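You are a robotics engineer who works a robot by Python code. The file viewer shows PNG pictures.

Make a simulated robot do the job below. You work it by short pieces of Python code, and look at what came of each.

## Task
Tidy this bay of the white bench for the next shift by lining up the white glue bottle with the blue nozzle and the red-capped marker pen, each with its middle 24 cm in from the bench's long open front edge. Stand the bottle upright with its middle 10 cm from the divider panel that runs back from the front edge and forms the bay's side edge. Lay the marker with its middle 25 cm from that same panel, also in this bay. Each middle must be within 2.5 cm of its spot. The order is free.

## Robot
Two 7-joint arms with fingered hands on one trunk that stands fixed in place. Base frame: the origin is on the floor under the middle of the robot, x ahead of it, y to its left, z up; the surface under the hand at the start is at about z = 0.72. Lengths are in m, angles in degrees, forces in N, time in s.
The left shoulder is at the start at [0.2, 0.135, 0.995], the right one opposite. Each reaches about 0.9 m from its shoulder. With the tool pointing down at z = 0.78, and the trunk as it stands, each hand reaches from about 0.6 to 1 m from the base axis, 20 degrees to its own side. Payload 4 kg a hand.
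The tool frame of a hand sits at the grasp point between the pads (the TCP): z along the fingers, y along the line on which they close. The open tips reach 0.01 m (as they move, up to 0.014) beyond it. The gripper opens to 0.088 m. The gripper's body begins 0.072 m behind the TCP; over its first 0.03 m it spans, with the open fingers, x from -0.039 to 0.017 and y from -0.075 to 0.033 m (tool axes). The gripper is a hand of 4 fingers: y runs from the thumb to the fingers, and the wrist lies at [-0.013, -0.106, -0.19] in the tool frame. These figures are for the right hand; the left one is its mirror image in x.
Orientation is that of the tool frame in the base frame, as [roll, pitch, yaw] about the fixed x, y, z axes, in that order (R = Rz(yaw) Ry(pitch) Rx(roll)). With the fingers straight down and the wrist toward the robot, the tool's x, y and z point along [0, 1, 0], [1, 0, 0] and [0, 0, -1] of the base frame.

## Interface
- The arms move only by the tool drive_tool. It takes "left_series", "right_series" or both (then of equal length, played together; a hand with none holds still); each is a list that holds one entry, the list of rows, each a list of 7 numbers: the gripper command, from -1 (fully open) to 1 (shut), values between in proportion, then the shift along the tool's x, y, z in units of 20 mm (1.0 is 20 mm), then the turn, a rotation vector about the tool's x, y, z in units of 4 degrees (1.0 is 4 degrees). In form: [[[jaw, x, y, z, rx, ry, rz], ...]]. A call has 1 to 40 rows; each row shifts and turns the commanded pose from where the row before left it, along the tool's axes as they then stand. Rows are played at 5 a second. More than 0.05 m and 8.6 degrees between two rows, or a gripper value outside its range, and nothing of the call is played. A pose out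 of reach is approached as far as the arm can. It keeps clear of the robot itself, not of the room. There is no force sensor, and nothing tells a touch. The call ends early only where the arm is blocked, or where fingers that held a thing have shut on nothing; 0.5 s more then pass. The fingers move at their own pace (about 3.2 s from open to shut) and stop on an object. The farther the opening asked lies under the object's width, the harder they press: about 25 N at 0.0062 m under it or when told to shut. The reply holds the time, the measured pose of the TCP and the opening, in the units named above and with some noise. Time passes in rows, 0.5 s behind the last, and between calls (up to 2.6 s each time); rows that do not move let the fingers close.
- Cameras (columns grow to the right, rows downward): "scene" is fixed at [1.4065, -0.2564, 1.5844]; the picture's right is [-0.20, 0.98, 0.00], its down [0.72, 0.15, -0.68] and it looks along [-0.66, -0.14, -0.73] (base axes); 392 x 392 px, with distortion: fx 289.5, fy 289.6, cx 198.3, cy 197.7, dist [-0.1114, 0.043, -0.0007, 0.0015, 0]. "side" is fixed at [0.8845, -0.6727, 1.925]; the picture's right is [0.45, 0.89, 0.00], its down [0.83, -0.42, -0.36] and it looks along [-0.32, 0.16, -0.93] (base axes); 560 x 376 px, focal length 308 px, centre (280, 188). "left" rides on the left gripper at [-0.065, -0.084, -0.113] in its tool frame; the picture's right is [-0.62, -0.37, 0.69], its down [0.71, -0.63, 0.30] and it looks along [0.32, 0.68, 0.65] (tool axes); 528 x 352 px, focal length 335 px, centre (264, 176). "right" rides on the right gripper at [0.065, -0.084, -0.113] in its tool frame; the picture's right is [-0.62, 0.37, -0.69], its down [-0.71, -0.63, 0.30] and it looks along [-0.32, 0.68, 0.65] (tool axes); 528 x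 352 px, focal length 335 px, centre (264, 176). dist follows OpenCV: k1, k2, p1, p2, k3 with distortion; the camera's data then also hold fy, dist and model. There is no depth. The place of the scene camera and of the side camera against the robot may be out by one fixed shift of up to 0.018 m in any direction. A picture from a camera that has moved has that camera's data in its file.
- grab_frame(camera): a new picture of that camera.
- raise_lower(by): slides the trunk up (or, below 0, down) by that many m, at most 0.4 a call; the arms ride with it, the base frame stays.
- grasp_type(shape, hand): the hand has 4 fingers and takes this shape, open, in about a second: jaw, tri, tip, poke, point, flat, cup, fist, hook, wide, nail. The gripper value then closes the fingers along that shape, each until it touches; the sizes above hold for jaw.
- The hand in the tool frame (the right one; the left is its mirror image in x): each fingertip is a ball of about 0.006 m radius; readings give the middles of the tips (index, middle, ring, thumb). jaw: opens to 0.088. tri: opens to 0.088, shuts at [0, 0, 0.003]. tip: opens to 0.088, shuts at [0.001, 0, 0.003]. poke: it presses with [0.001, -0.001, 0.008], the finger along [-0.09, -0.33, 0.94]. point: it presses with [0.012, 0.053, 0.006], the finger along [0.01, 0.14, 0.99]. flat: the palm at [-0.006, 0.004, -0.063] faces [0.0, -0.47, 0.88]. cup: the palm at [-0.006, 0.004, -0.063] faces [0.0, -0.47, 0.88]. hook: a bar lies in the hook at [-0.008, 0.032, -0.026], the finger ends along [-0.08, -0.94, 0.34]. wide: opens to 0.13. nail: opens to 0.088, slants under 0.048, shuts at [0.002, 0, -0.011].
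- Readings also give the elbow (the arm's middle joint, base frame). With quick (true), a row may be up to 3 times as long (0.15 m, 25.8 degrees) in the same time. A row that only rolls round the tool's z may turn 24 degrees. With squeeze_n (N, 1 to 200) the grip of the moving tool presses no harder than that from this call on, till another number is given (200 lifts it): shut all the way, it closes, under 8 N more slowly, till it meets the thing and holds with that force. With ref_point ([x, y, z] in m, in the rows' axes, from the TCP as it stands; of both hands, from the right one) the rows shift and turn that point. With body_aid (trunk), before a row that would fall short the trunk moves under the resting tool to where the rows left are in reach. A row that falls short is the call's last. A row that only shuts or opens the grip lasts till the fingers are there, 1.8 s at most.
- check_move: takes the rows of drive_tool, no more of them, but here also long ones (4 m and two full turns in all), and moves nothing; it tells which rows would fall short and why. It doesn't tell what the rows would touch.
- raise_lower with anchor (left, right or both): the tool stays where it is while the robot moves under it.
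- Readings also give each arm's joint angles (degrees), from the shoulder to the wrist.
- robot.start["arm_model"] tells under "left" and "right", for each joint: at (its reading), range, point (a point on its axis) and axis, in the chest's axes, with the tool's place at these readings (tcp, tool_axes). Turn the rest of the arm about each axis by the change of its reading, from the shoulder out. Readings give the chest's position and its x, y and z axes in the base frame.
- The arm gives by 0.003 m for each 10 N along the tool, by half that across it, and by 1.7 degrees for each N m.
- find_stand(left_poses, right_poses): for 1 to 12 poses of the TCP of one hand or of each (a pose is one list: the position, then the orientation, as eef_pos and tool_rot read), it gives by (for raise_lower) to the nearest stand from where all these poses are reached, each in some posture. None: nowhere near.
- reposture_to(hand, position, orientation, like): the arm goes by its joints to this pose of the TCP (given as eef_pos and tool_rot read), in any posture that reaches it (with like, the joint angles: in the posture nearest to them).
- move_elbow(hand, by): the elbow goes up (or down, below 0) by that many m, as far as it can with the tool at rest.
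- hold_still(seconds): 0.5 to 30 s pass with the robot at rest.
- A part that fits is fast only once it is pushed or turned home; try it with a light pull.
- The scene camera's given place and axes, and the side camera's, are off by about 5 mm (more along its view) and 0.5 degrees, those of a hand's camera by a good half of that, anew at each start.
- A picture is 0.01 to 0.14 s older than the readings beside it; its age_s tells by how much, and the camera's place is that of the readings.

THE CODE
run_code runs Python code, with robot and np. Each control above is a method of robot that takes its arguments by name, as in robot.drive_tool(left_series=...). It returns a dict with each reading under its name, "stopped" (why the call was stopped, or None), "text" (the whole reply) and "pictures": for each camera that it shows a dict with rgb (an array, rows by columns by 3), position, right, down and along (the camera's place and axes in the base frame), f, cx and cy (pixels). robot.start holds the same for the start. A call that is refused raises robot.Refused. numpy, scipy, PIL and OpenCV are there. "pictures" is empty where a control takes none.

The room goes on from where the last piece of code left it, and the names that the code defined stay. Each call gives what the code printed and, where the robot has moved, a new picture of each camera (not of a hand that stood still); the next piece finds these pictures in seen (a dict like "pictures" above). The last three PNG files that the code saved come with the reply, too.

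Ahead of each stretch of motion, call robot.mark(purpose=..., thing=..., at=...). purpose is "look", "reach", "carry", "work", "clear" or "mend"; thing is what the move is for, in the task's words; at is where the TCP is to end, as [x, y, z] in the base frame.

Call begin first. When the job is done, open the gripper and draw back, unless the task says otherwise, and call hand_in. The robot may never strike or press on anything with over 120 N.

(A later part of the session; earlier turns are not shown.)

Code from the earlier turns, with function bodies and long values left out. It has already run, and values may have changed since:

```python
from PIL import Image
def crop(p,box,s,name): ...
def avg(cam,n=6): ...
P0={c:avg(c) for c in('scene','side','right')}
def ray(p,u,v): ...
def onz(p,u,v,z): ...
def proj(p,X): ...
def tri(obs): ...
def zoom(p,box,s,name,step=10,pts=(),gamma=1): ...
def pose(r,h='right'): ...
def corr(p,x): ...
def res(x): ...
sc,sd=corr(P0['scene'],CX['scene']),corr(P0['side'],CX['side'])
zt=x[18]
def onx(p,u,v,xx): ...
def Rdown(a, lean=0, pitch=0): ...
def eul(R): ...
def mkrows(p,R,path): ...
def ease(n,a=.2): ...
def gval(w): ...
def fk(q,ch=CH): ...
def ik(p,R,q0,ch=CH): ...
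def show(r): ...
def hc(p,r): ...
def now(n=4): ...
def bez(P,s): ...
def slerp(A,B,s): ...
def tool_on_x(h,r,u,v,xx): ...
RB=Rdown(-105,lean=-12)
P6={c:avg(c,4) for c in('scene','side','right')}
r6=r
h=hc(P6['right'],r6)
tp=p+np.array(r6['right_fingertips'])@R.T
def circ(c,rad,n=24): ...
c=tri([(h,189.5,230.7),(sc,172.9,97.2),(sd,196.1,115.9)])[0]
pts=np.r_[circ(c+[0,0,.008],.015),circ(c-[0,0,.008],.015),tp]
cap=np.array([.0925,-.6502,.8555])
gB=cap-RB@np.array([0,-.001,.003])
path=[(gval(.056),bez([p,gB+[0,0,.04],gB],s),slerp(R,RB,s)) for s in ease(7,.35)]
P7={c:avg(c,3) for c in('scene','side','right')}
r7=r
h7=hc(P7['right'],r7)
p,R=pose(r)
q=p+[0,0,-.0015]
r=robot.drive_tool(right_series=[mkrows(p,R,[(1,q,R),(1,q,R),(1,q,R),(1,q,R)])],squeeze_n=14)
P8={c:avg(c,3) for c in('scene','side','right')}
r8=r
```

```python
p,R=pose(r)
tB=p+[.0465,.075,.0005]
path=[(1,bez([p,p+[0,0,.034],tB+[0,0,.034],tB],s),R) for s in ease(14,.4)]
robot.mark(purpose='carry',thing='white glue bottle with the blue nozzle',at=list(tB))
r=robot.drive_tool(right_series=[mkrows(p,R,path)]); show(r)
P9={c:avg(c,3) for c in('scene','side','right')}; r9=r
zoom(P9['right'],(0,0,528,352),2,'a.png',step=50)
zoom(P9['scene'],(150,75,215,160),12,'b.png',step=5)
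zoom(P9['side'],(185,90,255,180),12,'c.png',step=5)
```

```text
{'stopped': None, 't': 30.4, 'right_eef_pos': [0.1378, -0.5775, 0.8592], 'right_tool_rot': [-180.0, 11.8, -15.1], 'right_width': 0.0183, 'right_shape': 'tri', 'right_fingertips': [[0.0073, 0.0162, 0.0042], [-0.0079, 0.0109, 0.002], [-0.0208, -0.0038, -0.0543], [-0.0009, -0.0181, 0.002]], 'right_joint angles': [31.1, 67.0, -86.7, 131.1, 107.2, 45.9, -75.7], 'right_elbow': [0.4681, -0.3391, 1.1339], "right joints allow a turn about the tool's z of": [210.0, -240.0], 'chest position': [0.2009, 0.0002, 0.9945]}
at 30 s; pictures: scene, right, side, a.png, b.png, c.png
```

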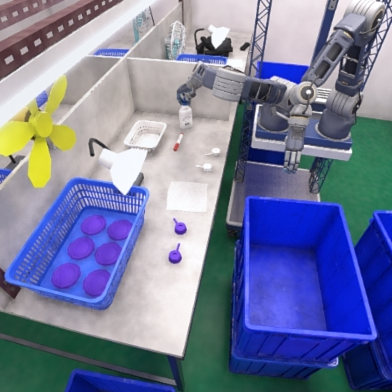

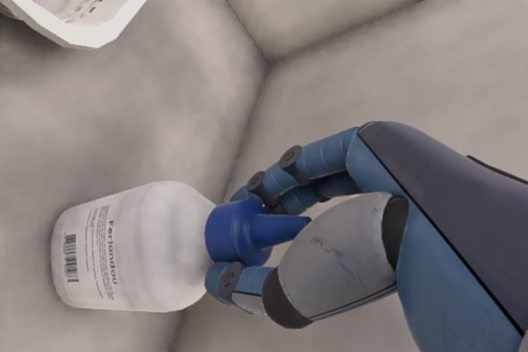

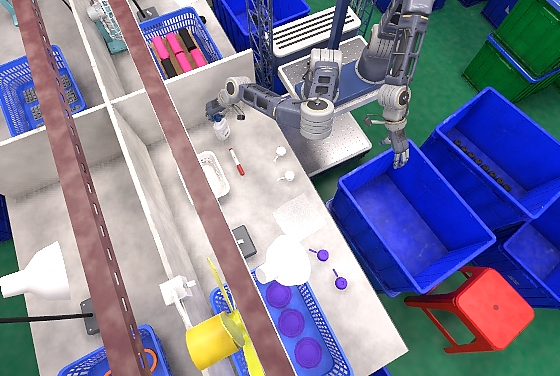

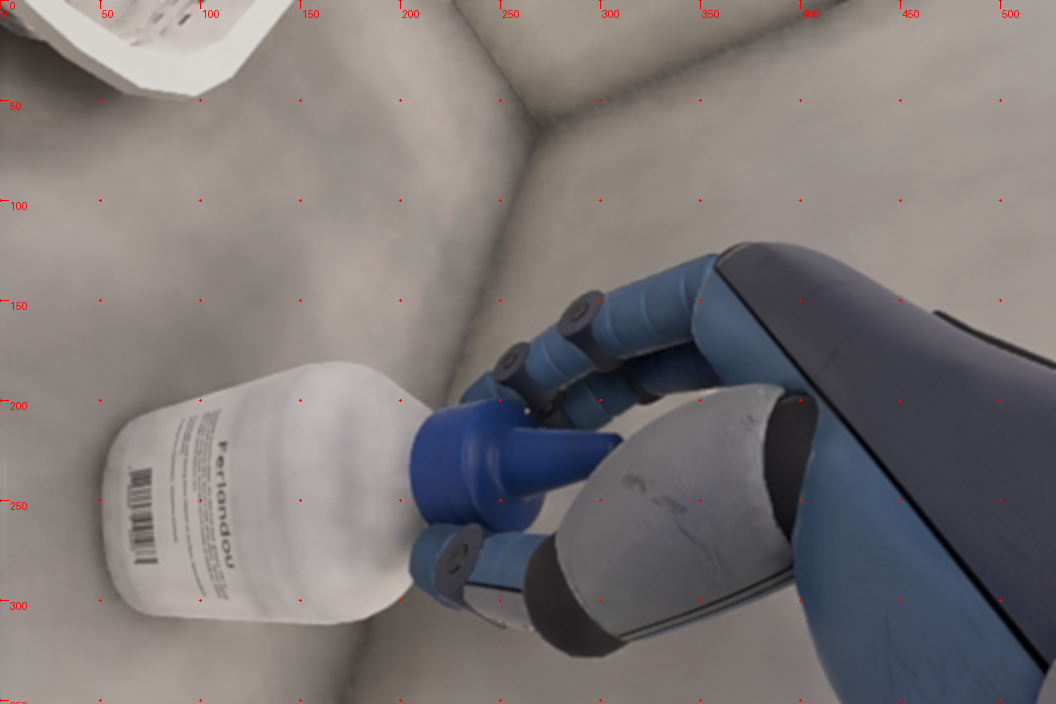

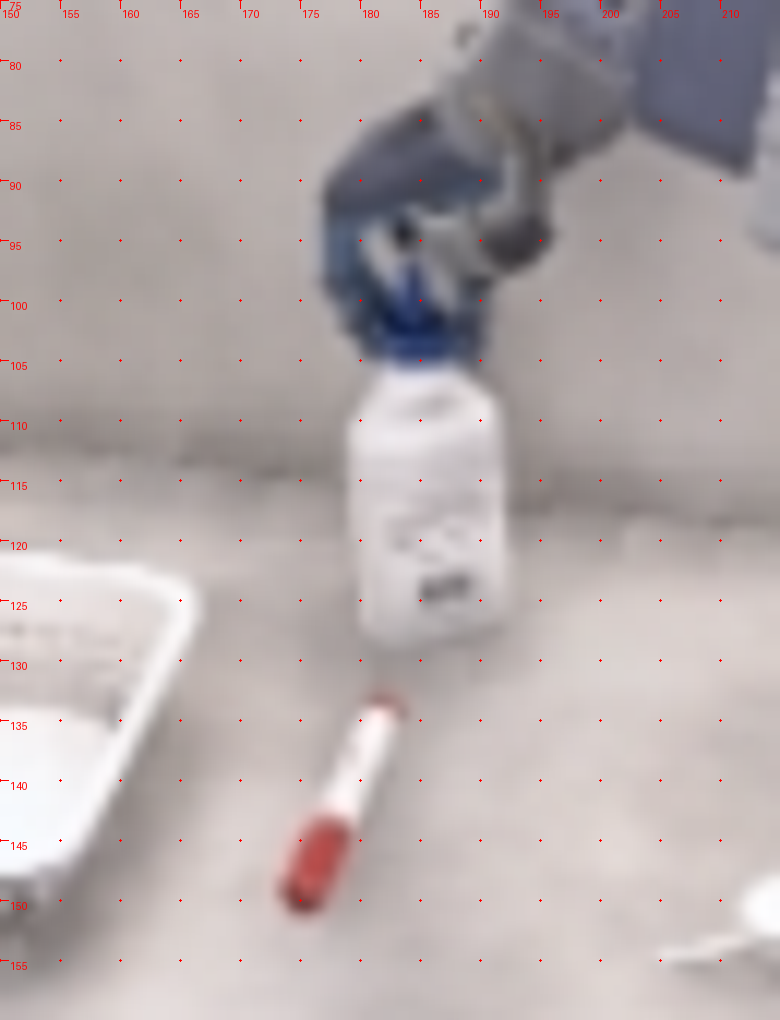

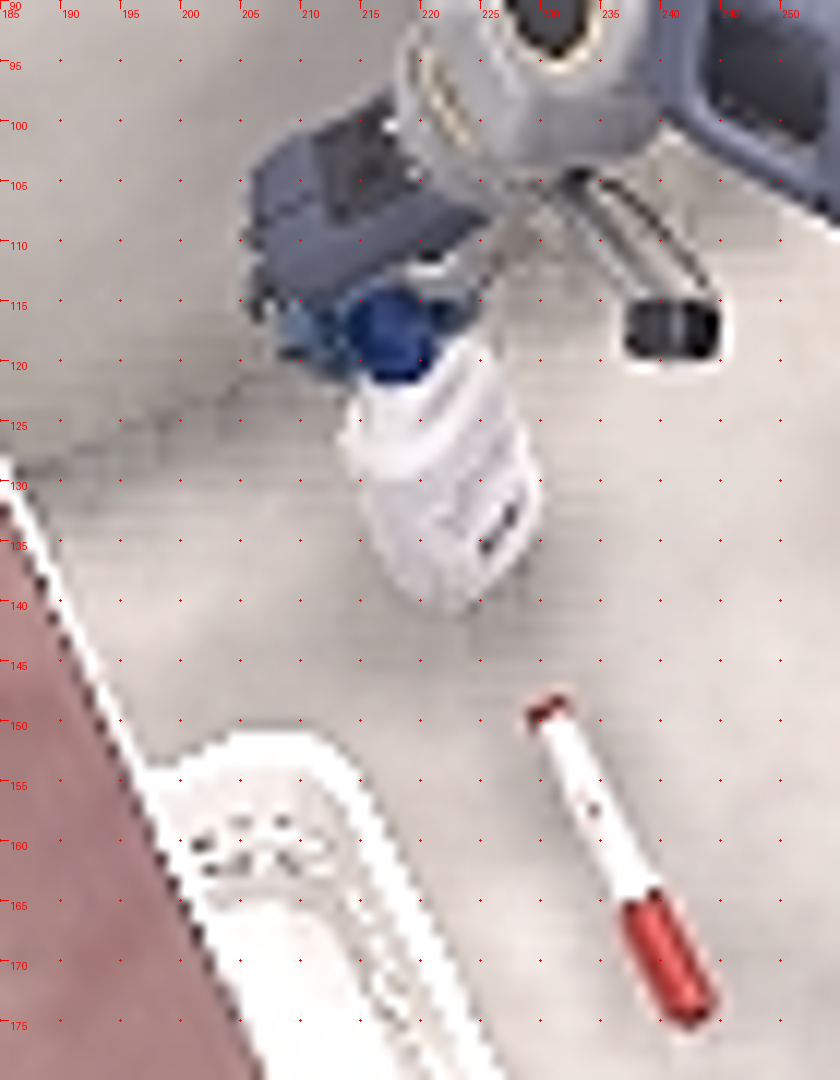

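```python
p,R=pose(r)
q=p+[-.003,.006,-.001]
robot.mark(purpose='carry',thing='white glue bottle with the blue nozzle',at=list(q))
r=robot.drive_tool(right_series=[mkrows(p,R,[(1,(p+q)/2,R),(1,q,R)])]); show(r)
Pa=avg('right',1); zoom(Pa,(0,0,528,352),2,'a.png',step=50)
robot.mark(purpose='clear',thing='white glue bottle with the blue nozzle',at=list(q))
r=robot.drive_tool(right_series=[[[gval(.058),0,0,0,0,0,0]]]); show(r)
Pb=avg('right',2); zoom(Pb,(0,0,528,352),2,'b.png',step=50)
```

```text
{'stopped': None, 't': 31.2, 'right_eef_pos': [0.1355, -0.5699, 0.8566], 'right_tool_rot': [-179.8, 11.8, -14.9], 'right_width': 0.0183, 'right_shape': 'tri', 'right_fingertips': [[0.0073, 0.0162, 0.0042], [-0.0079, 0.0109, 0.002], [-0.0208, -0.0038, -0.0543], [-0.0009, -0.0181, 0.002]], 'right_joint angles': [31.0, 67.1, -86.7, 132.4, 108.2, 46.4, -77.3], 'right_elbow': [0.4661, -0.3407, 1.1327], "right joints allow a turn about the tool's z of": [210.0, -240.0], 'chest position': [0.2009, 0.0002, 0.9944]}
{'stopped': None, 't': 32.5, 'right_eef_pos': [0.1359, -0.5718, 0.8561], 'right_tool_rot': [-179.9, 11.8, -15.0], 'right_width': 0.0582, 'right_shape': 'tri', 'right_fingertips': [[0.0069, 0.0346, 0.0031], [-0.0082, 0.035, 0.0033], [-0.0209, -0.0065, -0.0473], [-0.0008, -0.0359, 0.0026]], 'right_joint angles': [31.1, 67.2, -86.6, 132.4, 108.5, 46.4, -77.4], 'right_elbow': [0.465, -0.3375, 1.1308], "right joints allow a turn about the tool's z of": [210.0, -240.0], 'chest position': [0.2009, 0.0002, 0.9944]}
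at 33 s; pictures: scene, right, side, a.png, b.png
```

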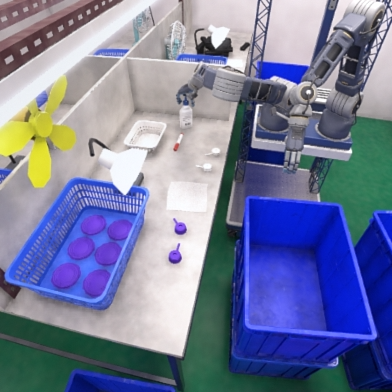

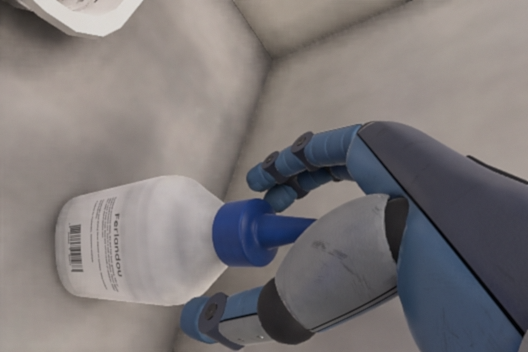

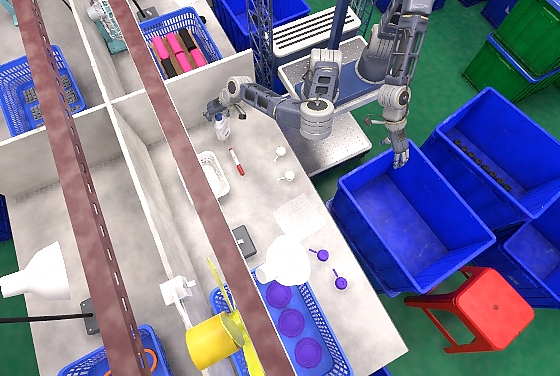

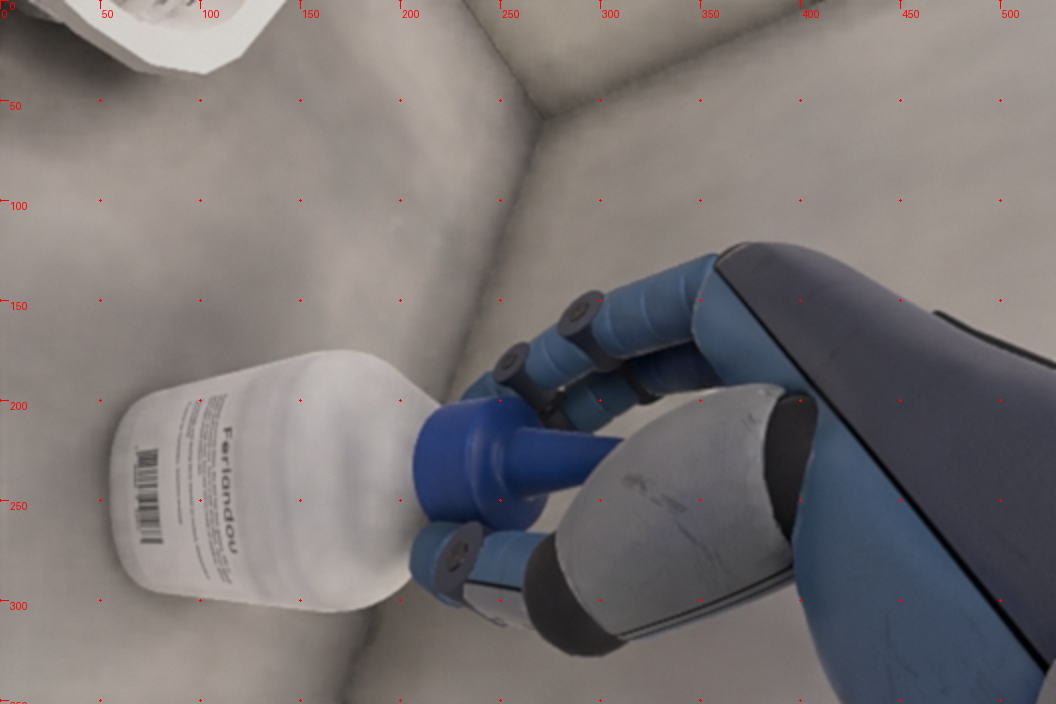

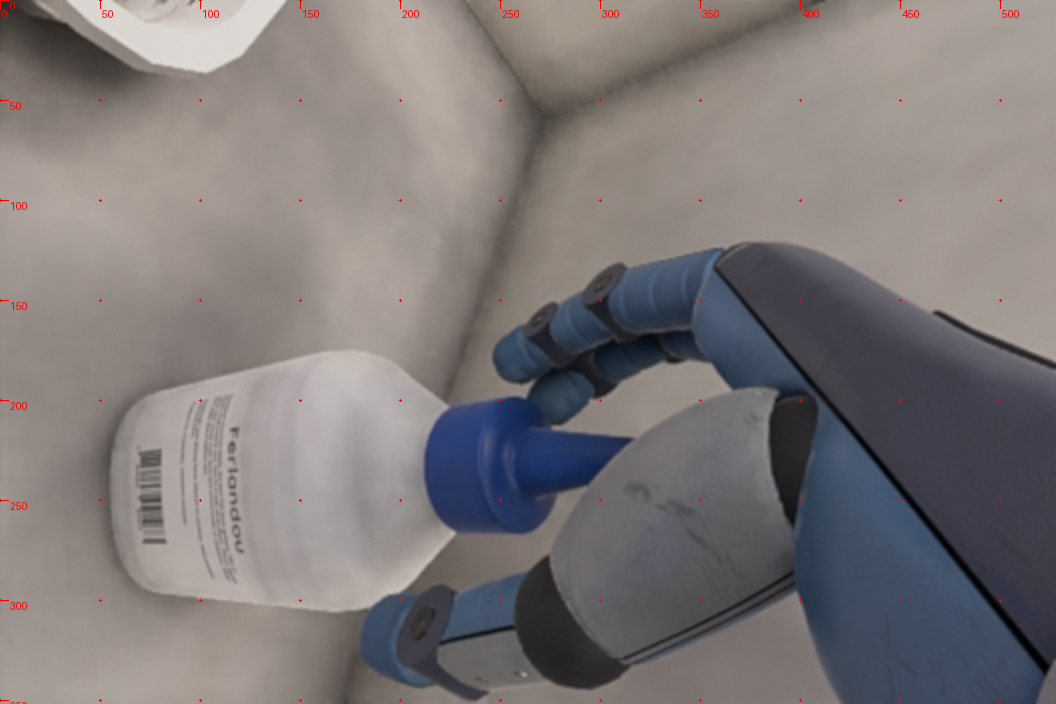

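```python
p,R=pose(r)
end=np.array([.215,-.515,.99])
path=[(gval(.058+.03*np.clip((s-.15)/.6,0,1)),bez([p,p+[0,0,.08],p+[0,0,.125],end],s),R) for s in ease(11,.3)]
rows=mkrows(p,R,path)
for w in rows: w[0]=max(-1.,w[0])
t=robot.check_move(right_series=[rows])['text'];print(t)
if 'every row is in reach' in t:
    robot.mark(purpose='clear',thing='white glue bottle with the blue nozzle',at=list(end))
    r=robot.drive_tool(right_series=[rows]); show(r)
PF={c:avg(c,4) for c in('scene','side','right')}
zoom(PF['scene'],(150,75,215,160),12,'a.png',step=5)
zoom(PF['side'],(185,90,255,180),12,'b.png',step=5)
d=np.abs(PF['side']['rgb']-P0['side']['rgb']).max(2);d2=np.abs(PF['scene']['rgb']-P0['scene']['rgb']).max(2)
Image.fromarray(np.clip(np.hstack([d,d2[:376]])*3,0,255).astype(np.uint8)).resize((1428,564)).save('c.png')
```

```text
every row is in reach
right fingertips at the last pose, as now bent (base frame): [[0.213, -0.549, 0.986], [0.199, -0.545, 0.989], [0.207, -0.505, 1.04], [0.224, -0.479, 0.987]]
{'stopped': None, 't': 35.0, 'right_eef_pos': [0.2157, -0.5129, 0.9892], 'right_tool_rot': [180.0, 12.1, -15.1], 'right_width': 0.0861, 'right_shape': 'tri', 'right_fingertips': [[0.0079, 0.0502, 0.0014], [-0.0079, 0.0502, 0.003], [-0.0209, -0.0065, -0.0473], [0.0008, -0.0494, 0.0009]], 'right_joint angles': [6.7, 63.8, -113.8, 132.5, 73.6, 53.4, -49.6], 'right_elbow': [0.5116, -0.2048, 1.1672], "right joints allow a turn about the tool's z of": [0.0, -240.0], 'chest position': [0.201, 0.0003, 0.9945]}
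at 35 s; pictures: scene, right, side, a.png, b.png, c.png
```

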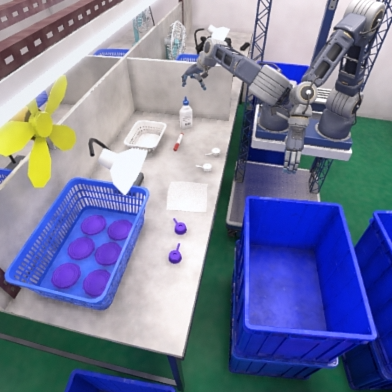

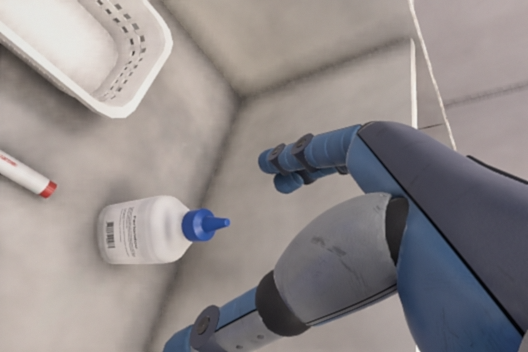

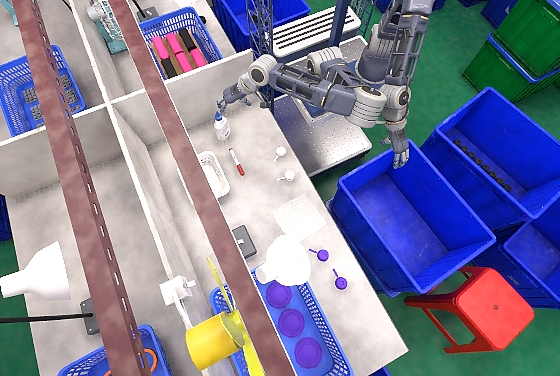

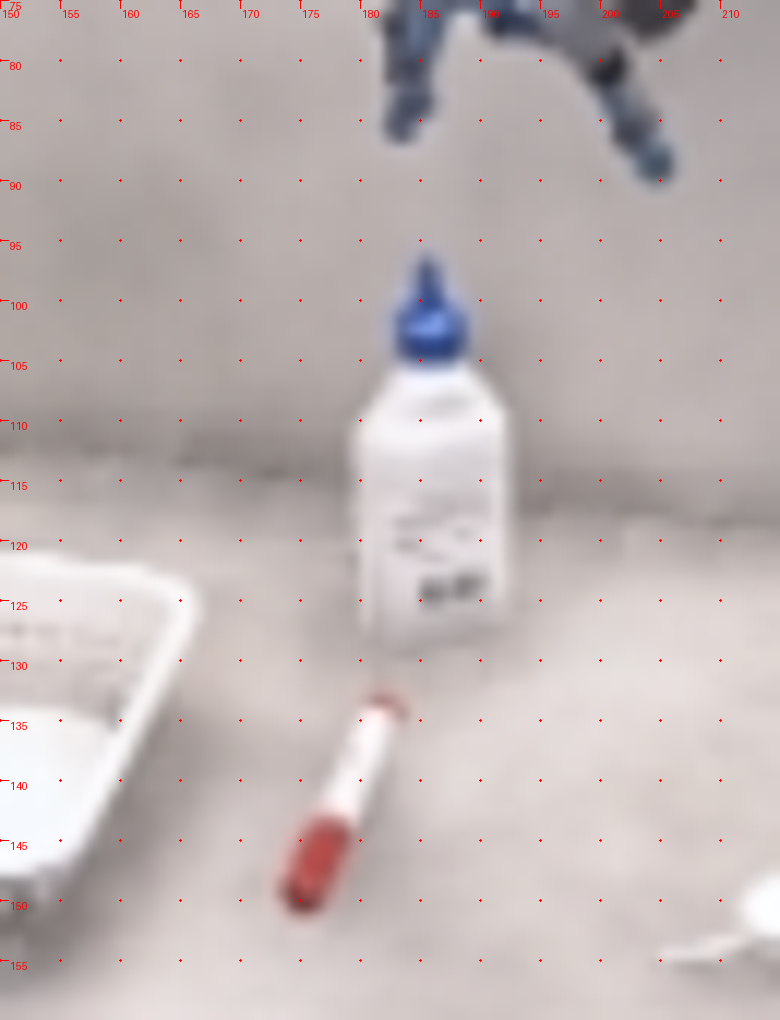

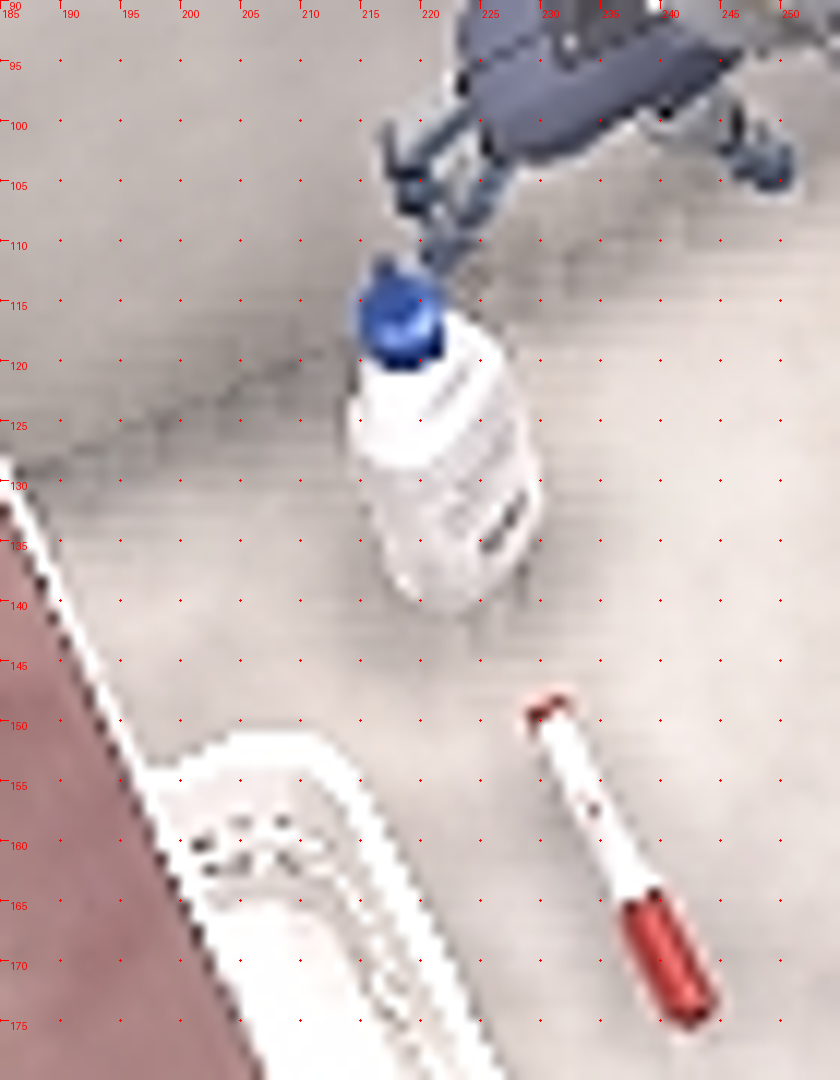

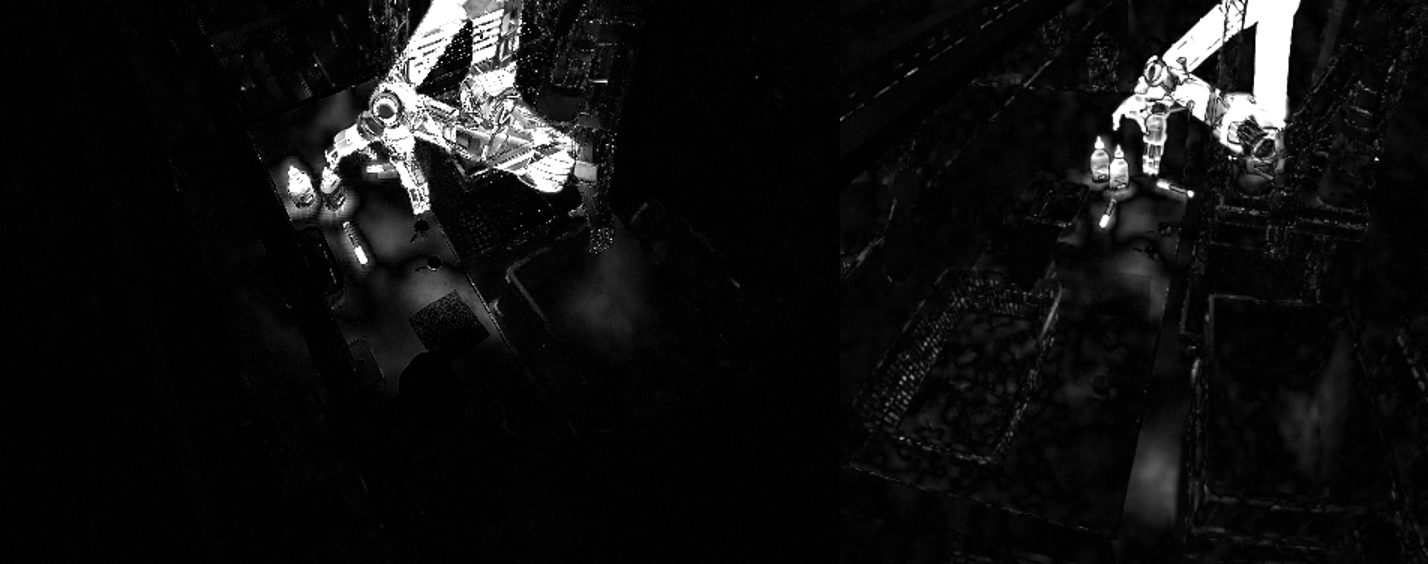

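```python
h=hc(PF['right'],r)
n=tri([(sc,185.6,96.6),(sd,217,112),(h,227.5,223)])[0]; c=tri([(sc,185.9,103),(sd,218.3,117),(h,198,225)])[0]
m=(tri([(sc,182.1,133.6),(sd,230.3,148.5),(h,52,191.5)])[0]+tri([(sc,175,150.2),(sd,242.7,175.3)])[0])/2
for k,v in[('nozzle',n),('collar',c),('marker',m)]: print(k,v,'from panel',round(v[0]-.039,3),'from edge',round(-.3365-v[1],3))
```

```text
nozzle [ 0.1383 -0.572   0.8927] from panel 0.099 from edge 0.235
collar [ 0.1386 -0.5721  0.858 ] from panel 0.1 from edge 0.236
marker [ 0.2898 -0.5758  0.7313] from panel 0.251 from edge 0.239
at 35 s; pictures: none, as the robot has not moved
```

Request:
hand_in()

```text
Handed in.
```

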